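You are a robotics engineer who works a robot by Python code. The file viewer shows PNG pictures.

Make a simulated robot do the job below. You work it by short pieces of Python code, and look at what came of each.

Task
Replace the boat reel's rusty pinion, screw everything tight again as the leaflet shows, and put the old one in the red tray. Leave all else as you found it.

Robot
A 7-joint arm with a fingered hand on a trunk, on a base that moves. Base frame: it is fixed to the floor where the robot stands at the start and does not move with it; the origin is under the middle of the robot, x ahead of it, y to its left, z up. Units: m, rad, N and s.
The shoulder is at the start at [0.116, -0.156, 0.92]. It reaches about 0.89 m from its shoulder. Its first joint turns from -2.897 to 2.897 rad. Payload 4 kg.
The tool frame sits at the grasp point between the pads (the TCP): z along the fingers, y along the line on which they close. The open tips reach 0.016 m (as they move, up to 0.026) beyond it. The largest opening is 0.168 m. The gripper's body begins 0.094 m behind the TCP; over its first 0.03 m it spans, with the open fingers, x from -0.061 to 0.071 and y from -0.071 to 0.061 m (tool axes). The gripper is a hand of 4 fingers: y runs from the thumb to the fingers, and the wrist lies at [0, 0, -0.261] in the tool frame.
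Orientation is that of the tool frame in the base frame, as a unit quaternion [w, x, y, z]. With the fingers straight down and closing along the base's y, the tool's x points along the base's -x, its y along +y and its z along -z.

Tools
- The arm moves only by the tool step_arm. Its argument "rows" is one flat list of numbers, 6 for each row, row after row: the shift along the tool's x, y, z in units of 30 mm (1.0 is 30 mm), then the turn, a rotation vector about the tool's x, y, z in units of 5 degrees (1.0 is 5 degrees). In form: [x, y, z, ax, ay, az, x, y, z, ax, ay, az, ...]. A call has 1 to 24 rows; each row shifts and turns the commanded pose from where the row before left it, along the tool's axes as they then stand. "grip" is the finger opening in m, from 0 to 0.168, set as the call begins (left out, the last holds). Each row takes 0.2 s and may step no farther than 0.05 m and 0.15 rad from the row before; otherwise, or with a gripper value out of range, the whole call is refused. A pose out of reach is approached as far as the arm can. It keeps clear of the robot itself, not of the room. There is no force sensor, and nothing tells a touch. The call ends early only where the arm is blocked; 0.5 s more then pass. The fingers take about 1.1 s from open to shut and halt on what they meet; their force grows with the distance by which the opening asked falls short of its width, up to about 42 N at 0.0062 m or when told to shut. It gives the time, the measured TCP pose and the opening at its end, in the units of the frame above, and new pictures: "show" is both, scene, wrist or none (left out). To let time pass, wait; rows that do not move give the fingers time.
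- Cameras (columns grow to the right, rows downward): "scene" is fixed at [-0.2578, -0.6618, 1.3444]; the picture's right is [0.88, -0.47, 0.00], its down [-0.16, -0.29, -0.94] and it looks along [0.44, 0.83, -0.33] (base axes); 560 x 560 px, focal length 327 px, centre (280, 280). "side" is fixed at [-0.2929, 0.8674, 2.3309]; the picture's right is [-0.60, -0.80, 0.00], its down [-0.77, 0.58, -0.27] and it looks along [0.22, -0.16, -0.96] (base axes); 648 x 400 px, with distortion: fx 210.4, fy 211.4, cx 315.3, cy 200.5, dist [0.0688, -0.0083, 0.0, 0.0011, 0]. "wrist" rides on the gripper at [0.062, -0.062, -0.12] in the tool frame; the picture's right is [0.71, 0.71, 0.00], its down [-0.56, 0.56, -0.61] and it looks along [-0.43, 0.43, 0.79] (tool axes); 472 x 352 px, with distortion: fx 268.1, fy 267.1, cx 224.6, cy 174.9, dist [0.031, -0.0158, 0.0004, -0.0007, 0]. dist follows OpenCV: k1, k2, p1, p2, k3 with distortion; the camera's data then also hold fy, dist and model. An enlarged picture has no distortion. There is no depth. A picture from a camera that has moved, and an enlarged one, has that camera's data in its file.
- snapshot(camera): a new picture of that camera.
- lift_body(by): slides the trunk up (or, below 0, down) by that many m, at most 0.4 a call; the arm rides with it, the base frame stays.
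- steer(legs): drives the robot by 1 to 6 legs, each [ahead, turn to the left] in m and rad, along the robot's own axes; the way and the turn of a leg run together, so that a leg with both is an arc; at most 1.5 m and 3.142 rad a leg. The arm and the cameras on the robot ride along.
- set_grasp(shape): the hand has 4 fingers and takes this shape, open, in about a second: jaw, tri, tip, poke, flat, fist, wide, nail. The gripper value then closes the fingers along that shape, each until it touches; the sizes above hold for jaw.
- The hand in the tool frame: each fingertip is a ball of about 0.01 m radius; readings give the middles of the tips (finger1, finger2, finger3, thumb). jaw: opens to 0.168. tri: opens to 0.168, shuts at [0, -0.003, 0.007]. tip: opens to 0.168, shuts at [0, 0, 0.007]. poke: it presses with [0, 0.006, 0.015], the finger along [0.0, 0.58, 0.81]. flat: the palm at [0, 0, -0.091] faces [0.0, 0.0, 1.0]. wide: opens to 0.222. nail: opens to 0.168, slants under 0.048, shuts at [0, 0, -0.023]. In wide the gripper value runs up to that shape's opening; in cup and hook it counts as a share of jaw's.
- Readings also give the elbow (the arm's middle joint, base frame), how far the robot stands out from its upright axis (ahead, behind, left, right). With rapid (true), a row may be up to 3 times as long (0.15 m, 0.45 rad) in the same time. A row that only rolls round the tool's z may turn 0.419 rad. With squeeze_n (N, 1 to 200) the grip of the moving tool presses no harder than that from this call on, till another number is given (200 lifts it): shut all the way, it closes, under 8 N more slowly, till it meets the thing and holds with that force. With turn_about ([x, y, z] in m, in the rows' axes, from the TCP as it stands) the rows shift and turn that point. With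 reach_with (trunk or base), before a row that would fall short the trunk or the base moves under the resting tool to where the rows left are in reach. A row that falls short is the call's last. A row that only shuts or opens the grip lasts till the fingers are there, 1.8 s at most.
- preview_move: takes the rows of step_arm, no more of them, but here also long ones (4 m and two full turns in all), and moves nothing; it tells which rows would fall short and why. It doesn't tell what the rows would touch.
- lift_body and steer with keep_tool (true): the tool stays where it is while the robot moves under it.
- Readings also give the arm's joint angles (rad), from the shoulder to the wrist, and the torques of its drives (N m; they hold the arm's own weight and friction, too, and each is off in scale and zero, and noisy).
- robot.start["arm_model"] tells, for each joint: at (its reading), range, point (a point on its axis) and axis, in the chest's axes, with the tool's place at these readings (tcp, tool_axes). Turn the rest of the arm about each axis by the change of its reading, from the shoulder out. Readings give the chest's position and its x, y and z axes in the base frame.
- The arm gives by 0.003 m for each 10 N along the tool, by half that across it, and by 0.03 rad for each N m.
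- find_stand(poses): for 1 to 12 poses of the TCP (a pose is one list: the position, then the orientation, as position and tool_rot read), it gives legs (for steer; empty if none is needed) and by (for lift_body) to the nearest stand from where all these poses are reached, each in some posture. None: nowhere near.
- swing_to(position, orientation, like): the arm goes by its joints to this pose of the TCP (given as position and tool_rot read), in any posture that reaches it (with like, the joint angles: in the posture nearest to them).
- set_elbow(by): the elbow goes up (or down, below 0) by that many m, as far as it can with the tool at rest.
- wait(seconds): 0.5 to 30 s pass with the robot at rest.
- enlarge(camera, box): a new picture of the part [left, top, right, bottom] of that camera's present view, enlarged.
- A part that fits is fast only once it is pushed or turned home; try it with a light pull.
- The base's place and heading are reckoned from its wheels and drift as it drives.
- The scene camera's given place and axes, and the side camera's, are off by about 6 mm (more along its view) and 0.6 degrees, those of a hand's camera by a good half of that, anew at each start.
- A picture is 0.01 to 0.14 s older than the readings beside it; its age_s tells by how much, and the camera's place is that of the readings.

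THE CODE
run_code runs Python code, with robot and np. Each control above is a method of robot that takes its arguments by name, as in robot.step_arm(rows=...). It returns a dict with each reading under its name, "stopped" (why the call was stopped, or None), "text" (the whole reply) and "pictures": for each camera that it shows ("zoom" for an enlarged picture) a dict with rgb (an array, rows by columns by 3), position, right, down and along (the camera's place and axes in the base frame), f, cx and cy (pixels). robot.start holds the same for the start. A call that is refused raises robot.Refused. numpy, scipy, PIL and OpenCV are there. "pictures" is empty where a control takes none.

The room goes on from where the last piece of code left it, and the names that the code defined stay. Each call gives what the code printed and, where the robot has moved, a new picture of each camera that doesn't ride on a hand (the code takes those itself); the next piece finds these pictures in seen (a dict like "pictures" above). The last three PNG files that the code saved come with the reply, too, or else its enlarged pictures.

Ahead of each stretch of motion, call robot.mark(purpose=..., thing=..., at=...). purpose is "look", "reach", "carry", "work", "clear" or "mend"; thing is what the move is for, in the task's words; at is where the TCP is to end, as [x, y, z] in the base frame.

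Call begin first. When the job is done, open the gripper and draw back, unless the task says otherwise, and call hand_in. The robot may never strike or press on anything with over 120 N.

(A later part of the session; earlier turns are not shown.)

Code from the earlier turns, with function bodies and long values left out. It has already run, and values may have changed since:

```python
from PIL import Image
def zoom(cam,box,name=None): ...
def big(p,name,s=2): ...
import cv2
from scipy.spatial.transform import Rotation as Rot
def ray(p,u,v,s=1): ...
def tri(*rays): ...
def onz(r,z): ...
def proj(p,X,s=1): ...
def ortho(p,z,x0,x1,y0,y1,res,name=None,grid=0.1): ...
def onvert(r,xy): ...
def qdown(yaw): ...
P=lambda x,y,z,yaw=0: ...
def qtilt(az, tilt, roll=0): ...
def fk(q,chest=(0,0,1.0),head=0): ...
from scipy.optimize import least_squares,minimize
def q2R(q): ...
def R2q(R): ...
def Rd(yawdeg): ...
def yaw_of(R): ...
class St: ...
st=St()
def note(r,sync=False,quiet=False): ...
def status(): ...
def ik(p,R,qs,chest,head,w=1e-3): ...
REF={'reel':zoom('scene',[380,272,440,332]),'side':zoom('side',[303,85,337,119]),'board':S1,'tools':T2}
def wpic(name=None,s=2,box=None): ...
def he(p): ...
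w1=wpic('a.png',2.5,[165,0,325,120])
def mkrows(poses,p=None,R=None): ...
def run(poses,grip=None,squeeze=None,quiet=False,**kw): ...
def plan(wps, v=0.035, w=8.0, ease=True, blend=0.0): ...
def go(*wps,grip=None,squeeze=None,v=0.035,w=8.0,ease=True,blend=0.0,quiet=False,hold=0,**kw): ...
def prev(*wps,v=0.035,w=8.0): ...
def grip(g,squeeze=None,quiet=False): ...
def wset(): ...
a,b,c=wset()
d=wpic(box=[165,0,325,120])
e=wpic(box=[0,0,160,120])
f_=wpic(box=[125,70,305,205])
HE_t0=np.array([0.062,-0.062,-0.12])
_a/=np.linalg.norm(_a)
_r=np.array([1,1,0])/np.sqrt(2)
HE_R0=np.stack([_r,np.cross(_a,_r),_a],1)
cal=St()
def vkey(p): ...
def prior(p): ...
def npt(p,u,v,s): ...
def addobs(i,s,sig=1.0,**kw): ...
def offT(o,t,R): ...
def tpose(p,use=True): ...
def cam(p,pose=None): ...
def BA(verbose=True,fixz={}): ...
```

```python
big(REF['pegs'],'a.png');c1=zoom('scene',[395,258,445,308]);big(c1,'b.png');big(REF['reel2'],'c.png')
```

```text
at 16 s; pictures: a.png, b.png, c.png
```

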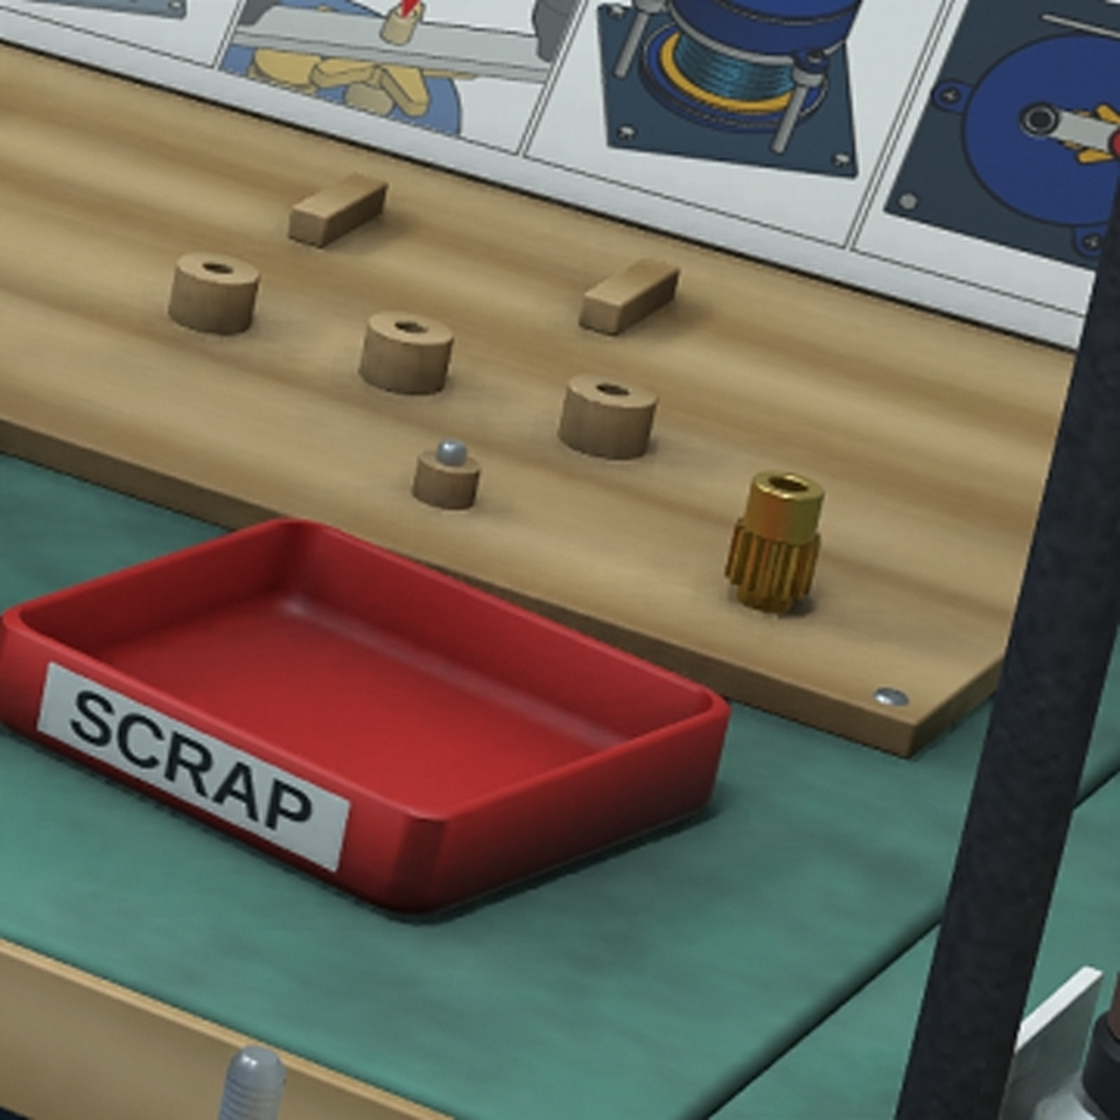

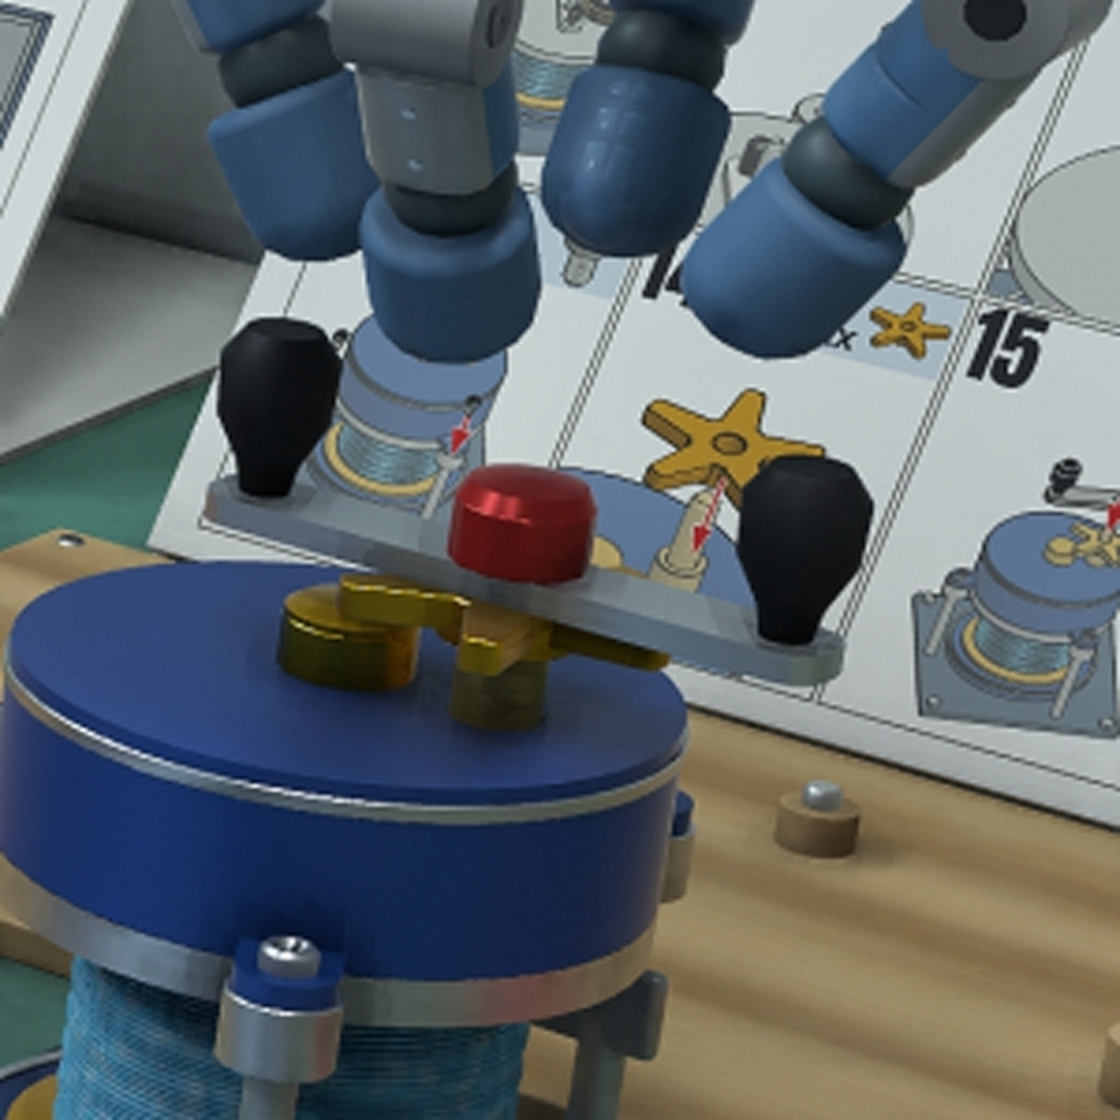

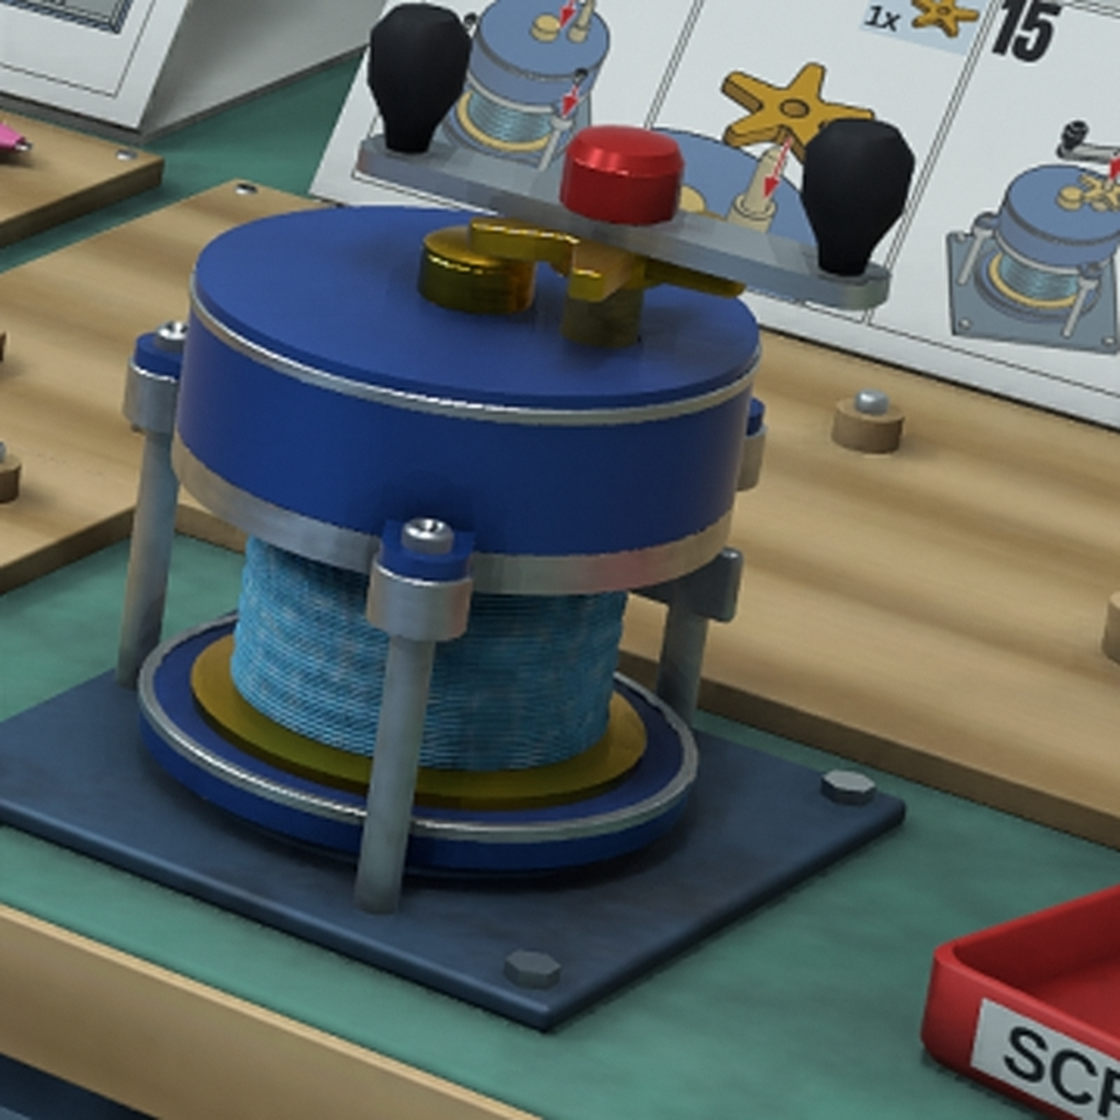

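```python
SC0=robot.start['pictures']['scene'];SC_t0=np.array(SC0['position']);SC_R0=Rot.from_matrix(np.stack([SC0['right'],SC0['down'],SC0['along']],1)).as_matrix()
cal.sobs=[];cal.tobs=[];cal.sx=np.zeros(6)
def adds(p,s,sig=1.0,**kw):
    for k,(u,v) in kw.items():
        cal.sobs=[o for o in cal.sobs if o[0]!=k];cal.sobs.append((k,npt(p,u,v,s),sig*0.00025))
def scam(p):
    q=dict(p);q['position']=SC_t0+cal.sx[:3];q['right'],q['down'],q['along']=(SC_R0@Rot.from_rotvec(cal.sx[3:]).as_matrix()).T;return q
def BA(verbose=True):
    keys=list(dict.fromkeys(vkey(st.W[o[0]]) for o in cal.obs));vp={vkey(st.W[o[0]]):st.W[o[0]] for o in cal.obs}
    cnt={}
    for o in cal.obs: cnt.setdefault(o[1],set()).add(vkey(st.W[o[0]]))
    for o in cal.sobs: cnt.setdefault(o[0],set()).add('s')
    names=[k for k in cnt if len(cnt[k])>=2];obs=[o for o in cal.obs if o[1] in names];sobs=[o for o in cal.sobs if o[0] in names]
    stands=sorted(set(k[0] for k in keys)-{1});L0=[]
    for n in names:
        if n in cal.L: L0.append(cal.L[n]);continue
        rs=[]
        for o in obs:
            if o[1]==n:
                t,R=tpose(st.W[o[0]]);dd=R@cal.R@np.r_[o[2],1];rs.append((t+R@cal.t,dd/np.linalg.norm(dd)))
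        for o in sobs:
            if o[0]==n: dd=SC_R0@np.r_[o[1],1];rs.append((SC_t0,dd/np.linalg.norm(dd)))
        L0.append(tri(*rs)[0])
    pr=[prior(vp[k]) for k in keys];PT=np.array([a for a,b in pr]);PR=np.array([b for a,b in pr])
    vi=np.array([keys.index(vkey(st.W[o[0]])) for o in obs]);li=np.array([names.index(o[1]) for o in obs]);uv=np.array([o[2] for o in obs]);sg=np.array([o[3] for o in obs])
    sli=np.array([names.index(o[0]) for o in sobs]);suv=np.array([o[1] for o in sobs]);ssg=np.array([o[2] for o in sobs])
    ti=np.array([keys.index(vkey(st.W[o[0]])) for o in cal.tobs]);tX=np.array([o[1] for o in cal.tobs]);tuv=np.array([o[2] for o in cal.tobs]);tsg=np.array([o[3] for o in cal.tobs])
    nk,ns=len(keys),len(stands);sidx=[np.array([k[0]==s for k in keys]) for s in stands];cc=np.array([0.7,0.05,0])
    def unpack(x):
        ht=HE_t0+x[:3];hR=HE_R0@Rot.from_rotvec(x[3:6]).as_matrix();D=x[12:12+6*nk].reshape(-1,6);O=x[12+6*nk:12+6*nk+3*ns].reshape(-1,3);L=x[12+6*nk+3*ns:].reshape(-1,3)
        T=PT+D[:,:3];R=Rot.from_rotvec(D[:,3:]).as_matrix()@PR
        for o,m in zip(O,sidx):
            Rz=Rot.from_euler('z',o[2]).as_matrix();T[m]=(T[m]-cc)@Rz.T+cc+[o[0],o[1],0];R[m]=Rz@R[m]
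        return ht,hR,D,O,L,T,R
    def f(x):
        ht,hR,D,O,L,T,R=unpack(x)
        C=T+R@ht;RC=R@hR;c=np.einsum('nji,nj->ni',RC[vi],L[li]-C[vi]);r=(c[:,:2]/c[:,2:]-uv)/sg[:,None]
        sR=SC_R0@Rot.from_rotvec(x[9:12]).as_matrix();sT=SC_t0+x[6:9]
        c=(L[sli]-sT)@sR;r2=(c[:,:2]/c[:,2:]-suv)/ssg[:,None]
        c=(T[ti]+np.einsum('nij,nj->ni',R[ti],tX)-sT)@sR;r3=(c[:,:2]/c[:,2:]-tuv)/tsg[:,None]
        return np.r_[r.ravel(),r2.ravel(),r3.ravel(),(D[:,:3]/0.00045).ravel(),(D[:,3:]/0.0016).ravel(),x[:3]/0.003,x[3:6]/0.006,x[6:9]/0.01,x[9:12]/0.012,(O/[0.01,0.01,0.02]).ravel()]
    x0=np.r_[cal.t-HE_t0,Rot.from_matrix(HE_R0.T@cal.R).as_rotvec(),cal.sx,np.zeros(6*nk),np.ravel([cal.off.get(s,np.zeros(3)) for s in stands]),np.ravel(L0)]
    s=least_squares(f,x0,loss='soft_l1',f_scale=2.0,x_scale=1e-3)
    ht,hR,D,O,L,T,R=unpack(s.x);cal.t,cal.R=ht,hR;cal.sx=s.x[6:12]
    for m,k in enumerate(keys): cal.pose[k]=(T[m],R[m])
    for j,s_ in enumerate(stands): cal.off[s_]=O[j]
    sd=np.sqrt(np.diag(np.linalg.pinv(s.jac.T@s.jac)));sdL=sd[12+6*nk+3*ns:].reshape(-1,3)
    for n,l in zip(names,L): cal.L[n]=l
    allo=[(o[0],o[1]) for o in obs]+[('scene',o[0]) for o in sobs]+[('tip',o[1]) for o in cal.tobs];r=s.fun[:2*len(allo)].reshape(-1,2)
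    print('rms',np.sqrt((r**2).mean()).round(2),'he t',ht,'sd',np.round(sd[:3]*1e3,2),'rot deg',np.degrees(s.x[3:6]).round(2),'scene',cal.sx.round(4),'off',{k:v.round(4) for k,v in cal.off.items()})
    for o,e in zip(allo,r):
        if np.linalg.norm(e)>2.5: print('  outlier',o,e.round(1))
    if verbose:
        for n,l,e in zip(names,L,sdL):
            if verbose is True or n in verbose: print(' ',n,l,np.round(e*1e3,2))
adds(REF['pegs'],2,h1=(218,268),h2=(409,327),h3=(612,389),pegB=(452,445),pinN=(788,485),bs1=(891,696))
adds(REF['reel2'],2,knob1=(420,12),knob2=(864,133),scrA=(428,528),scrB=(173,330),boltFR=(533,964),boltBR=(848,782),pegS=(871,395));adds(REF['reel2'],2,2,nut=(625,141))
tipsW=lambda p,T:np.array([tpose(p)[0]+tpose(p)[1]@np.array(t) for t in T])
TT=np.array([[0.032,0,0.0063],[0,0.032,0.0063],[-0.032,0,0.0063],[0,-0.032,0.0063]])
print(proj(c1,tipsW(d,TT),2))
uvp=proj(c1,tipsW(d,TT),2);cand=np.array([(747,296),(452,300),(622,195),(330,200)])
order=np.argsort(uvp[:,0]);cand=cand[np.argsort(cand[:,0])]
cal.tobs=[(16,TT[j],npt(c1,*uv_,2),0.0012) for j,uv_ in zip(order,cand)]
BA()
print(proj(scam(c1),tipsW(d,TT),2))
```

```text
[[738.9729 309.4335]
 [452.3929 313.9486]
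 [327.1081 227.0077]
 [603.524  222.8263]]
rms 0.47 he t [ 0.0608 -0.0612 -0.1274] sd [0.7  0.75 1.37] rot deg [-0.29  0.21 -0.03] scene [ 0.0078  0.0072  0.0022 -0.0069 -0.0005  0.0016] off {1: array([0., 0., 0.])}
  boltFR [0.6464 0.0308 0.8112] [0.57 0.52 1.62]
  scrA [0.6441 0.0661 0.8873] [0.45 0.4  1.24]
  scrB [0.6804 0.1636 0.8866] [0.57 0.68 1.33]
  knob1 [0.6892 0.1207 0.9661] [0.36 0.43 0.99]
  knob2 [0.7075 0.0344 0.9658] [0.39 0.41 0.98]
  nut [0.6983 0.0778 0.9518] [0.36 0.36 1.07]
  pinN [ 0.8511 -0.0647  0.8344] [1.45 1.23 1.79]
  pegB [ 0.8394 -0.0071  0.821 ] [1.27 0.98 1.87]
  h3 [ 0.8904 -0.0064  0.8214] [1.6  1.18 2.02]
  h2 [0.8823 0.032  0.8213] [1.53 1.07 2.06]
  h1 [0.8747 0.0702 0.821 ] [1.58 1.06 2.14]
  pinCap [0.8477 0.1644 0.8175] [3.15 1.39 5.09]
  pegS [0.9242 0.1778 0.8199] [2.34 1.6  2.75]
  bs1 [ 0.8352 -0.0994  0.8103] [1.46 1.33 1.87]
  sp1 [0.7918 0.2124 0.8139] [1.12 1.73 3.01]
  sp2 [0.7816 0.2596 0.8144] [1.22 2.   2.81]
  scrC [0.7528 0.089  0.8887] [0.57 0.5  1.65]
  boltBR [0.7648 0.0553 0.8114] [0.71 0.67 1.78]
[[747.1092 287.4961]
 [458.1802 292.5109]
 [331.8718 203.8051]
 [610.4968 199.1472]]
at 16 s; pictures: none, as the robot has not moved
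```

```python
def toolcam(p): return cam(p,(np.zeros(3),np.eye(3)))
def draw(p,name,s=2.5,circles=(),pts=(),balls=(),lines=(),crop=None,col=(0,255,0)):
    im=np.array(Image.fromarray(p['rgb']).resize((int(p['rgb'].shape[1]*s),int(p['rgb'].shape[0]*s)),Image.LANCZOS))
    th=np.linspace(0,2*np.pi,73)
    def poly(X,c):
        uv=proj(p,X,s);cv2.polylines(im,[np.round(uv*8).astype(np.int32)],False,c,1,cv2.LINE_AA,3)
    for c in circles: poly(np.array(c[0])+c[1]*np.stack([np.cos(th),np.sin(th),0*th],1),c[2] if len(c)>2 else col)
    for c,r in balls:
        v=np.array(c)-p['position'];v/=np.linalg.norm(v);a=np.cross(v,[0.3,0.5,0.1]);a/=np.linalg.norm(a);b=np.cross(v,a)
        poly(np.array(c)+r*(np.outer(np.cos(th),a)+np.outer(np.sin(th),b)),col)
    for l in lines: poly(np.array(l),(255,255,0))
    for x in pts:
        u=proj(p,x,s);cv2.drawMarker(im,(int(round(u[0])),int(round(u[1]))),(255,0,255),cv2.MARKER_CROSS,14,1)
    if crop: im=im[crop[1]:crop[3],crop[0]:crop[2]]
    Image.fromarray(im).save(name)
draw(toolcam(st.W[18]),'a.png',balls=[(t,0.01) for t in TT])
draw(toolcam(st.W[0]),'b.png',balls=[(t*[0.0935/0.032,0.0935/0.032,1.1],0.01) for t in TT])
# finger profile in its own plane, from the scene camera (right-hand finger)
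sc=scam(c1);t,R=tpose(d);j=order[-1];e=R@(TT[j]*[1,1,0]);e/=np.linalg.norm(e);n=np.cross(e,[0,0,1]);print(e,(sc['position']-t)@n/np.linalg.norm(sc['position']-t))
for uv in [(772,357),(681,280),(715,335),(830,335),(905,255),(770,165),(850,175),(995,10)]:
    o,dd=ray(sc,*uv,2);X=o+dd*((t-o)@n)/(dd@n);print(uv,np.round([(X-t)@e*1e3,(X-t)[2]*1e3],1))
L=cal.L
for nm,c,uvs in (('nut',L['nut'],[(448,545),(592,560),(458,490),(594,505),(520,583)]),('knob2',L['knob2'],[(738,515),(874,520),(768,463),(855,470),(760,635),(817,640),(790,682),(745,570)])):
    for uv in uvs:
        X=onvert(ray(sc,*uv,2),c[:2]);print(nm,uv,'r %.1f z %.4f'%(np.linalg.norm(X[:2]-c[:2])*1e3,X[2]))
```

```text
[ 0.3411 -0.94    0.0012] 0.9134756188932384
(772, 357) [ 37.2 -16.3]
(681, 280) [22.2 -7.2]
(715, 335) [ 28.4 -14.7]
(830, 335) [ 45. -11.]
(905, 255) [53.7  3.7]
(770, 165) [32.5 13.5]
(850, 175) [44.1 14.3]
(995, 10) [60.5 43.3]
nut (448, 545) r 10.0 z 0.9398
nut (592, 560) r 11.2 z 0.9404
nut (458, 490) r 9.7 z 0.9492
nut (594, 505) r 10.3 z 0.9496
nut (520, 583) r 1.4 z 0.9350
knob2 (738, 515) r 9.4 z 0.9572
knob2 (874, 520) r 9.5 z 0.9594
knob2 (768, 463) r 6.4 z 0.9662
knob2 (855, 470) r 5.8 z 0.9669
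knob2 (760, 635) r 3.6 z 0.9383
knob2 (817, 640) r 4.5 z 0.9388
knob2 (790, 682) r 1.7 z 0.9314
knob2 (745, 570) r 7.2 z 0.9485
at 16 s; pictures: a.png, b.png
```

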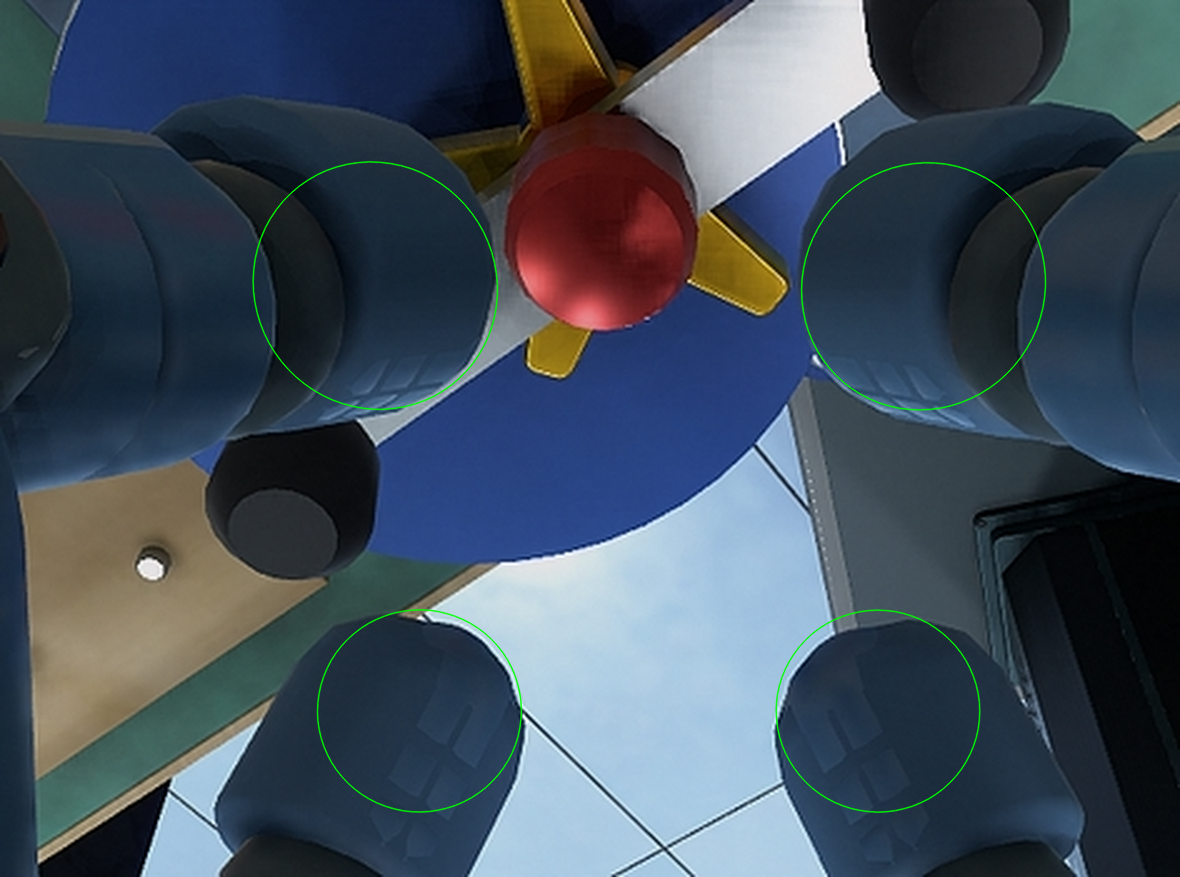

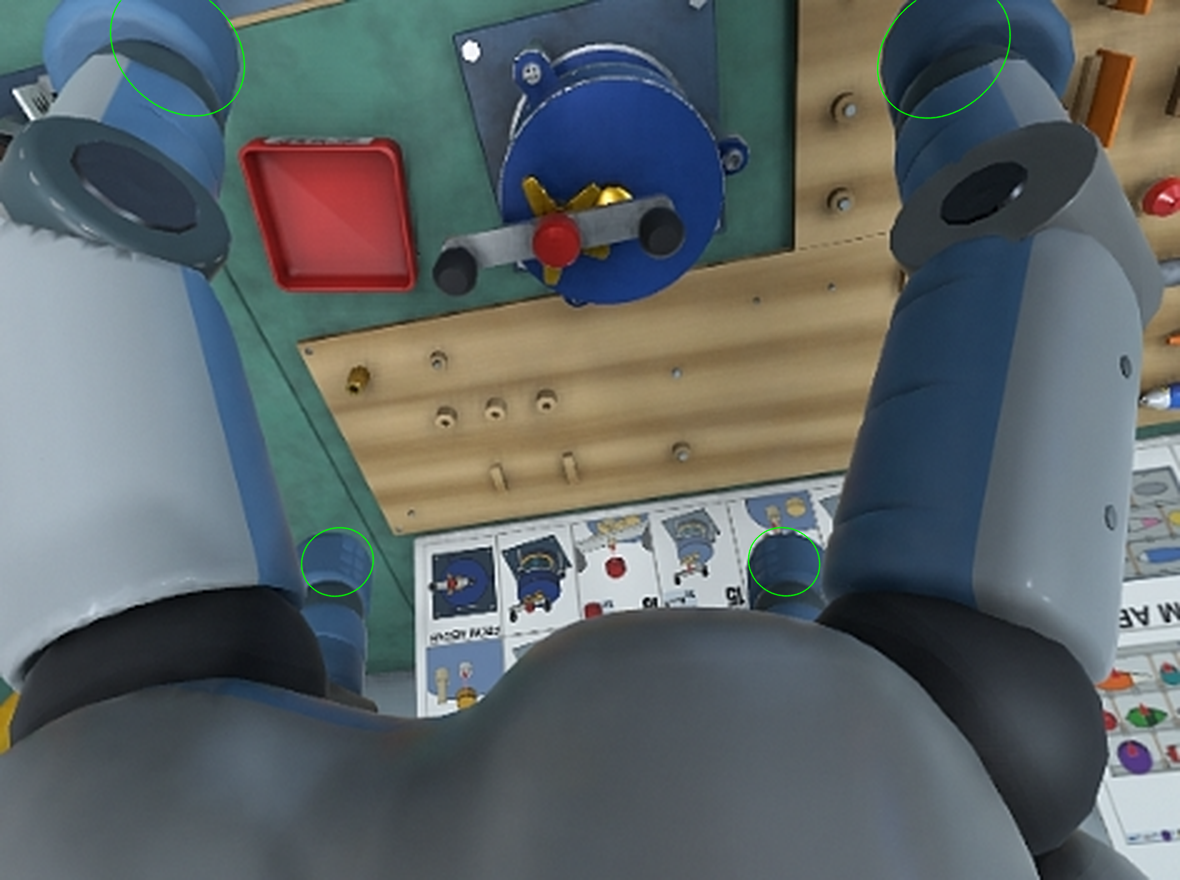

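```python
for i in (0,7,10,13):
    t,R=tpose(st.W[i]);print(np.round((t-st.W[i]['cp'])*1e3,2),np.degrees(Rot.from_matrix(R@st.W[i]['cR'].T).as_rotvec()).round(2))
st.p=st.p+np.array([0.0001,-0.0007,0])
NUT=0.5*(cal.L['knob1']+cal.L['knob2']);print(NUT,cal.L['nut']);AX=0.5*(NUT+cal.L['nut'])[:2];print(AX)
robot.mark(purpose='reach',thing="boat reel's red handle nut",at=[AX[0],AX[1],0.956])
note(robot.set_grasp(shape='tip'));print(st.r['fingertips'])
go((AX[0],AX[1],0.99,-130),(AX[0],AX[1],0.972,-130),grip=0.032,v=0.015,w=8)
print(st.r['fingertips'])
def sview(name='s.png',box=(395,258,445,308),s=1.6):
    p=scam(zoom('scene',box));big(p,name,s);return p
WB=[145,75,305,195]
w=wpic(box=WB);draw(cam(w),'a.png',circles=[(np.r_[AX,0.949],0.01),(cal.L['knob1'],0.006),(cal.L['knob2'],0.006)]);sview('b.png');
```

```text
[ 0.16 -0.64 -0.07] [ 0.05 -0.06 -0.05]
[ 0.71 -0.95 -0.02] [-0.14  0.35  0.2 ]
[-0.46 -1.51 -0.8 ] [-0.11  0.01  0.17]
[-1.05 -1.   -0.51] [-0.13  0.17 -0.06]
[0.6983 0.0776 0.9659] [0.6983 0.0778 0.9518]
[0.6983 0.0777]
t16.8 p [0.6901 0.0762 0.9997] err mm [-1.  -0.1 -0.3] yaw 110.0 rerr deg [-0.09  0.07  0.04] grip 0.1656 
   q [-1.405, 1.241, 0.079, 1.981, 0.005, 1.086, 2.747] tau [0.56, 0.01, -10.09, -6.81, -0.02, -0.06, 0.01] chest [0.2458, -0.0522, 1.105]
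[[0.1149, -0.001, -0.0052], [0.0001, 0.0921, 0.007], [-0.1142, -0.0001, -0.0045], [0.0004, -0.0925, 0.0068]]
t20.8 p [0.6985 0.0779 0.9711] err mm [ 0.2  0.2 -0.9] yaw -130.0 rerr deg [ 0.16  0.2  -0.05] grip 0.0316 
   q [-1.361, 1.19, 0.124, 2.033, -0.005, 0.99, 0.668] tau [0.14, 0.51, -10.22, -6.31, -0.02, -0.04, 0.04] chest [0.2458, -0.0522, 1.1055]
[[0.124, -0.0002, -0.0127], [0.0002, 0.0248, 0.0073], [-0.1238, 0.0002, -0.0115], [0.0008, -0.0253, 0.0075]]
at 21 s; pictures: scene, side, a.png, b.png
```

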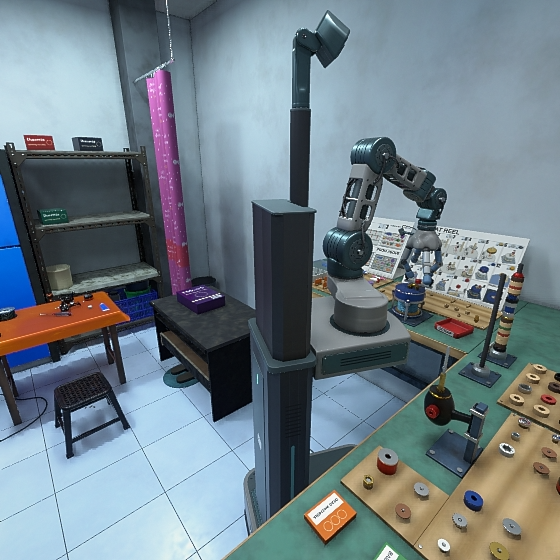

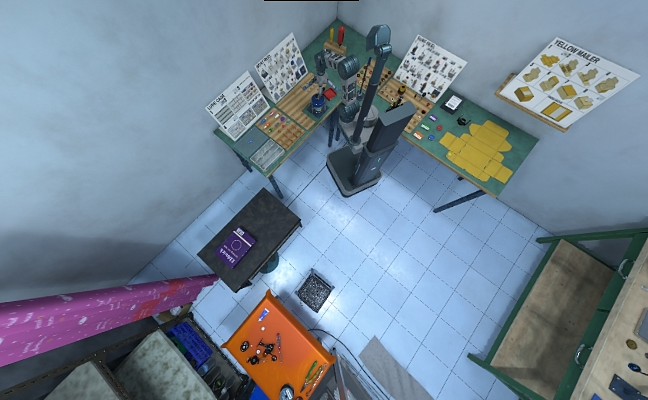

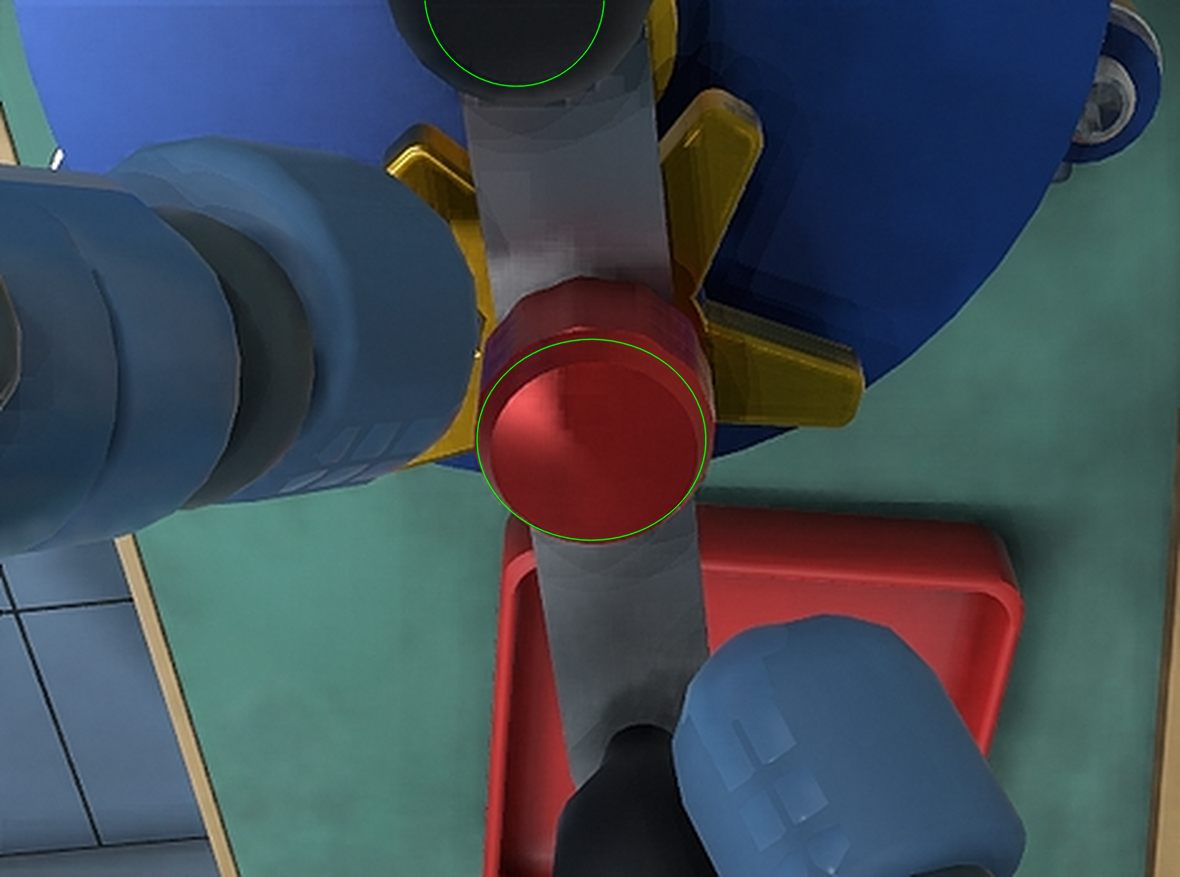

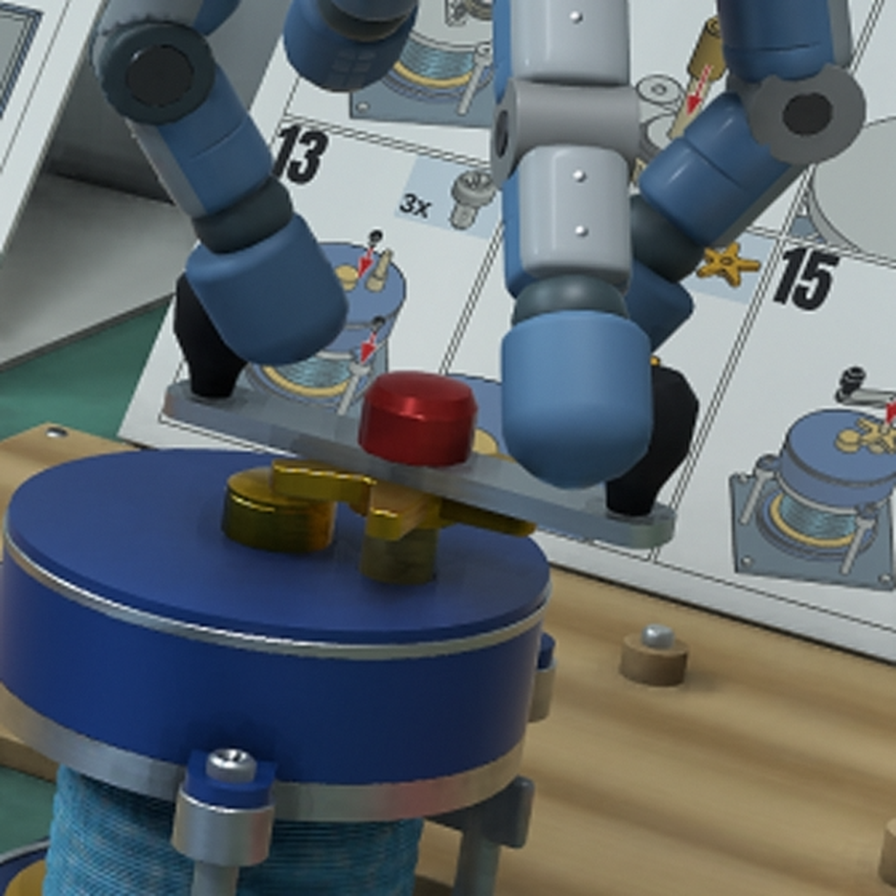

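```python
go((AX[0],AX[1],0.9548,-128),grip=0.029,v=0.008)
robot.mark(purpose='work',thing="unscrew the red handle nut",at=[AX[0],AX[1],0.955])
grip(0.012);print(st.r['fingertips'])
w=wpic('a.png',2,box=WB)
def roll(yaw,z=None,xy=None,w=22,**kw):
    xy=st.p[:2] if xy is None else xy
    return go((xy[0],xy[1],st.p[2] if z is None else z,yaw),w=w,**kw)
roll(-28,w=16);print(st.r['fingertips'])
w=wpic('b.png',2,box=WB);sview('c.png');
```

```text
t22.0 p [0.6991 0.0773 0.9554] err mm [ 0.8 -0.4  0.6] yaw -128.0 rerr deg [ 0.11  0.31 -0.05] grip 0.0301 
   q [-1.358, 1.187, 0.152, 2.058, -0.003, 0.935, 0.634] tau [0.0, 0.3, -10.59, -5.94, 0.03, -0.02, -0.04] chest [0.2458, -0.0521, 1.1055]
t23.4 p [0.6984 0.0768 0.9598] err mm [ 0.1 -0.9  5. ] yaw -128.0 rerr deg [ 0.11  0.31 -0.05] grip 0.0205 
   q [-1.356, 1.187, 0.147, 2.053, -0.005, 0.948, 0.634] tau [0.96, -0.25, -7.08, -4.74, -0.17, -0.36, 0.08] chest [0.2465, -0.0528, 1.1059]
[[0.1152, 0.0001, -0.0053], [-0.0003, 0.0091, 0.0006], [-0.115, -0.0006, -0.0042], [0.0006, -0.0116, 0.002]]
t25.5 p [0.6977 0.076  0.9584] err mm [-0.6 -1.7  3.6] yaw -27.9 rerr deg [0.03 0.11 0.12] grip 0.0168 
   q [-1.248, 1.049, 0.089, 2.128, 0.0, 0.929, -1.091] tau [0.79, -0.69, -7.18, -5.65, -0.28, -0.91, 0.03] chest [0.2462, -0.0529, 1.1056]
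[[0.1102, -0.0002, -0.0018], [-0.0001, -0.0006, -0.004], [-0.1112, -0.0006, -0.0021], [0.0001, -0.0125, 0.003]]
at 26 s; pictures: scene, side, a.png, b.png, c.png
```

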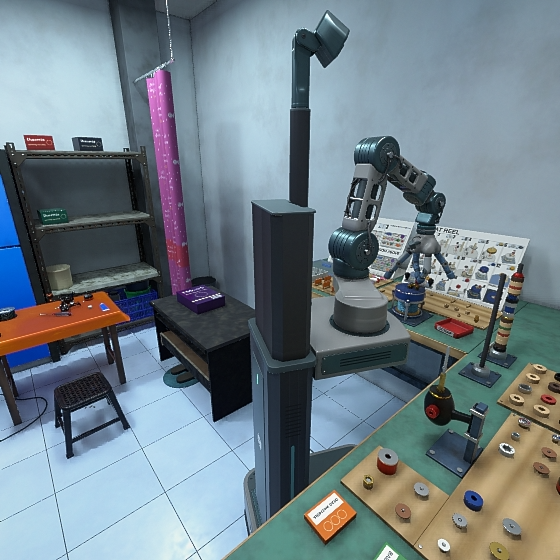

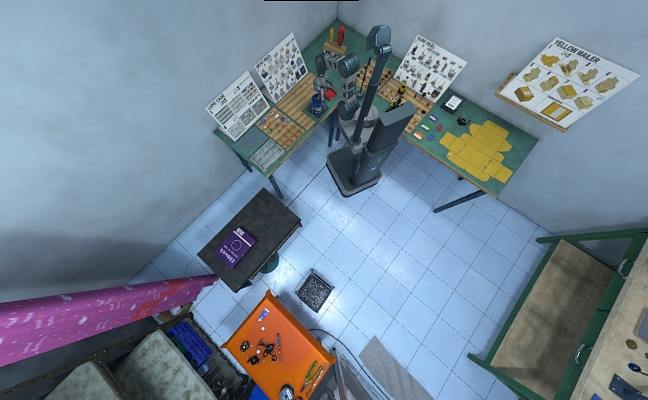

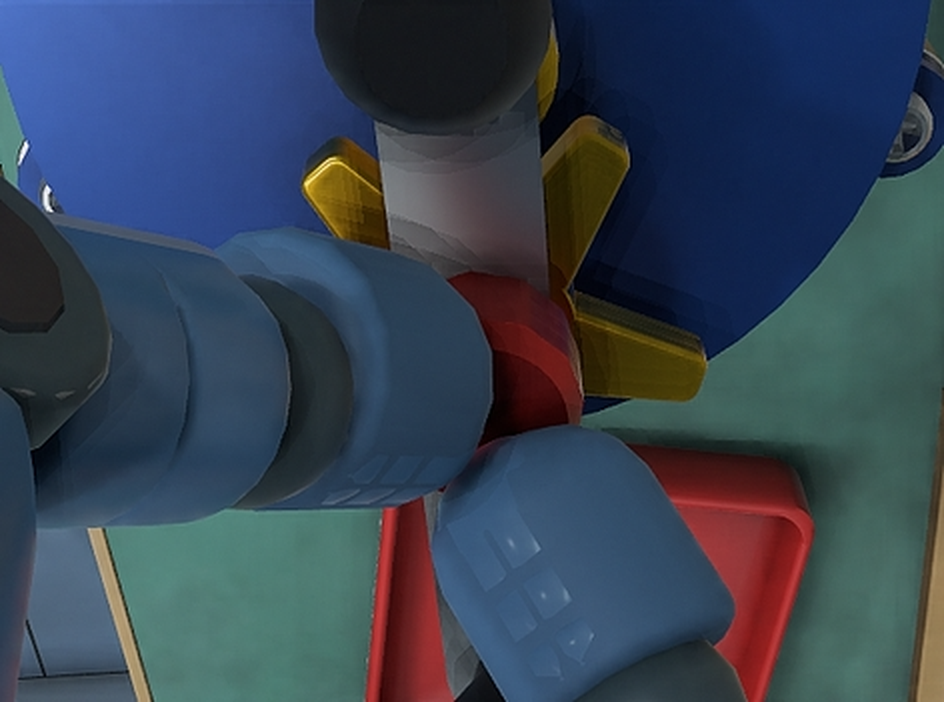

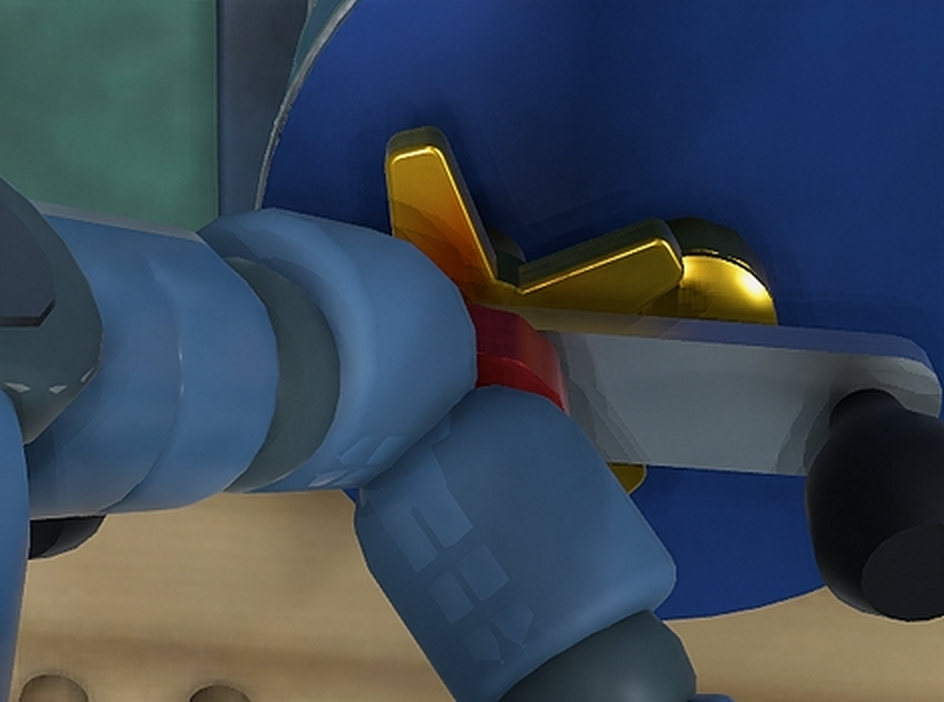

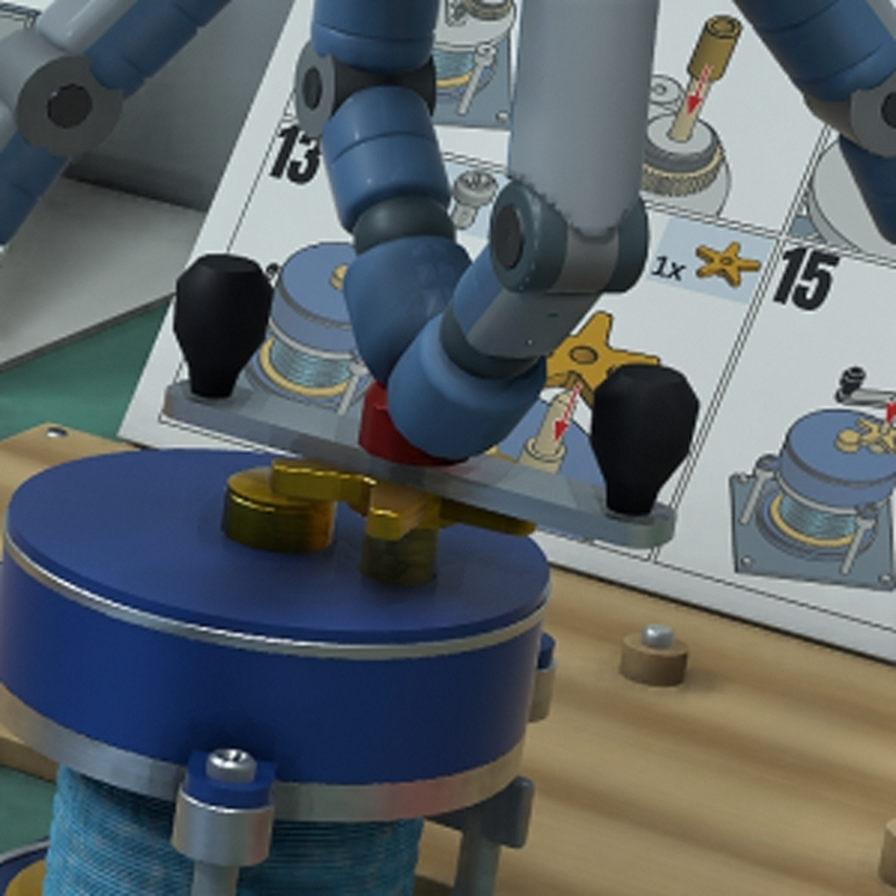

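```python
robot.mark(purpose='mend',thing="grip the red handle nut lower",at=[AX[0],AX[1],0.9515])
grip(0.030);print(st.r['fingertips'])
go((AX[0],AX[1],0.9545,-60),(AX[0],AX[1],0.9515,-80),(AX[0],AX[1],0.9515,-108),w=16);print(st.r['fingertips'])
w=wpic(box=WB);draw(cam(w),'a.png',circles=[(np.r_[AX,0.948],0.01),(np.r_[AX,0.938],0.01)]);sview('b.png');
```

```text
t26.7 p [0.6978 0.0786 0.9557] err mm [-0.5  0.9  0.9] yaw -27.8 rerr deg [0.14 0.08 0.23] grip 0.0307 
   q [-1.248, 1.049, 0.094, 2.129, -0.002, 0.92, -1.087] tau [0.53, 0.07, -9.65, -5.57, 0.03, 0.01, 0.04] chest [0.2482, -0.0528, 1.1038]
[[0.1245, -0.0001, -0.0114], [0.0007, 0.029, 0.0079], [-0.1241, 0.0003, -0.0117], [0.0003, -0.025, 0.0065]]
t28.4 p [0.6992 0.0777 0.9523] err mm [0.9 0.  0.8] yaw -108.0 rerr deg [-0.04  0.25  0.02] grip 0.0301 
   q [-1.311, 1.126, 0.136, 2.094, 0.002, 0.916, 0.291] tau [0.78, -0.42, -9.77, -6.44, 0.11, 0.13, 0.07] chest [0.2478, -0.053, 1.1039]
[[0.1245, -0.0001, -0.0114], [-0.0008, 0.0253, 0.0065], [-0.1241, 0.0003, -0.0117], [0.0003, -0.025, 0.0065]]
at 28 s; pictures: scene, side, a.png, b.png
```

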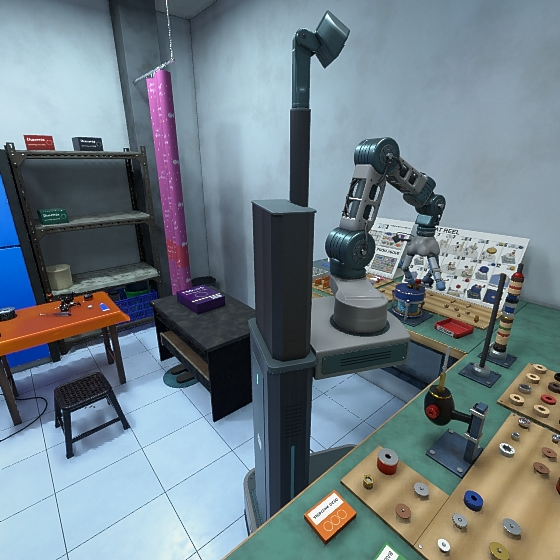

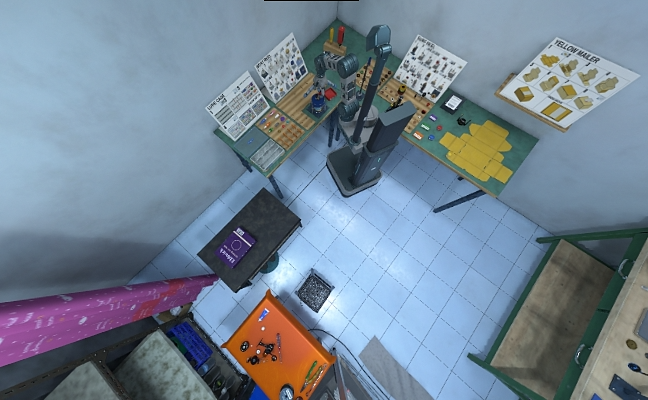

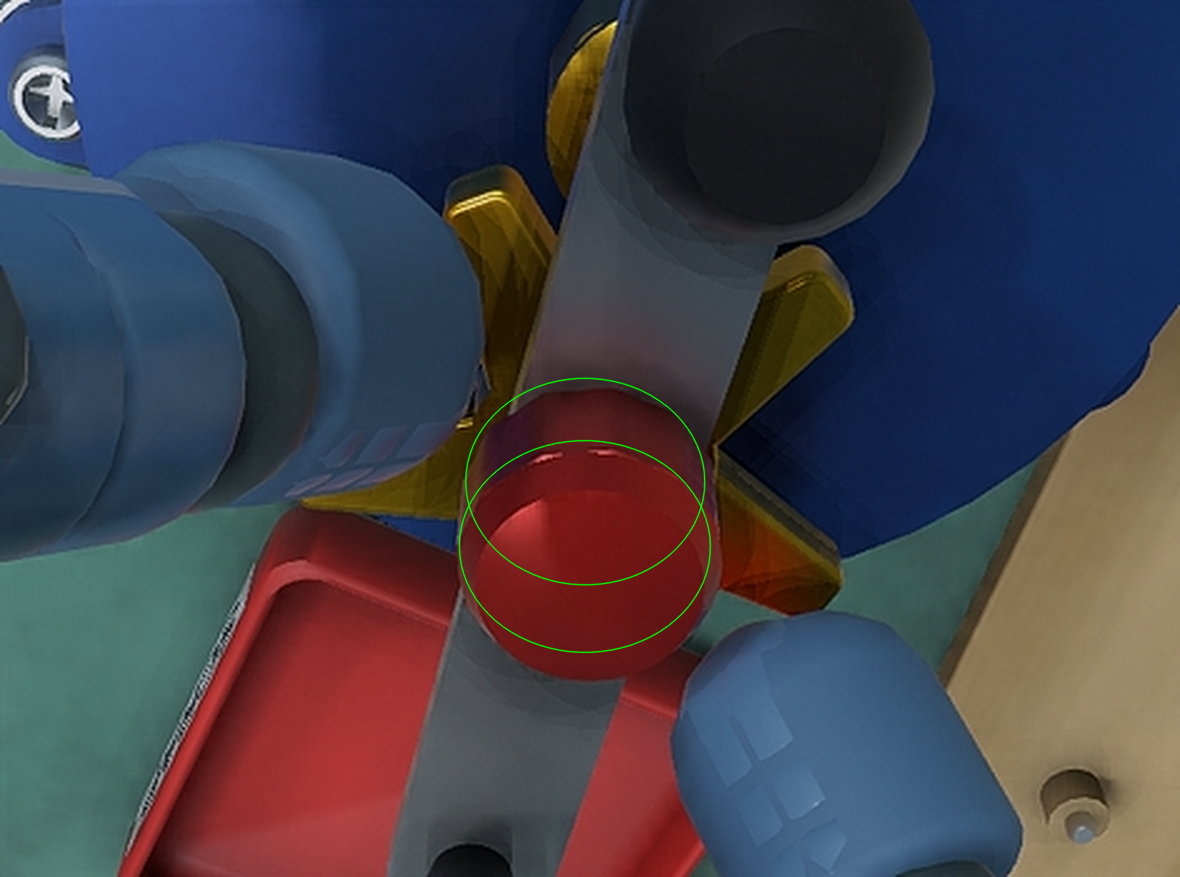

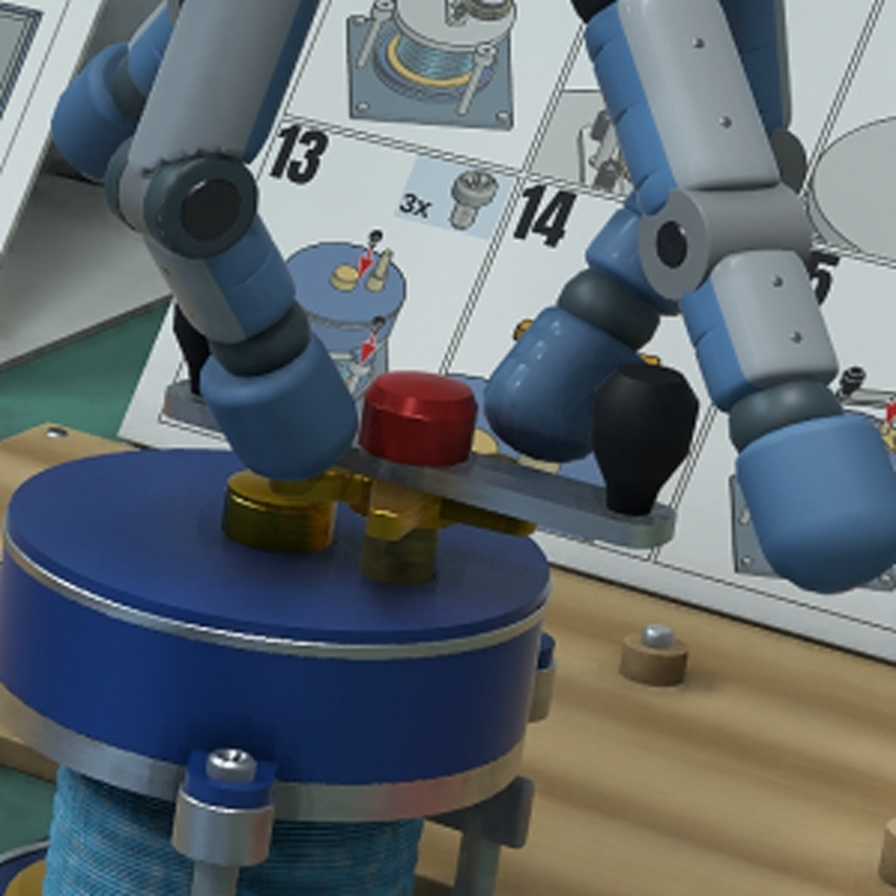

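```python
robot.mark(purpose='work',thing="unscrew the red handle nut",at=[AX[0],AX[1],0.9515])
grip(0.012,squeeze=20);print(st.r['fingertips'])
w=wpic('a.png',2,box=WB);sview('b.png');
```

```text
t30.6 p [0.6998 0.0772 0.951 ] err mm [ 1.5 -0.5 -0.5] yaw -107.6 rerr deg [-0.29  0.21  0.43] grip 0.0192 
   q [-1.311, 1.126, 0.136, 2.096, 0.002, 0.913, 0.286] tau [1.11, 0.44, -12.19, -7.61, 0.39, 0.13, 0.12] chest [0.2484, -0.0527, 1.1038]
[[0.0993, -0.0002, 0.004], [0.0, 0.017, 0.0061], [-0.1022, -0.0003, 0.003], [0.0003, -0.0159, 0.0046]]
at 31 s; pictures: scene, side, a.png, b.png
```

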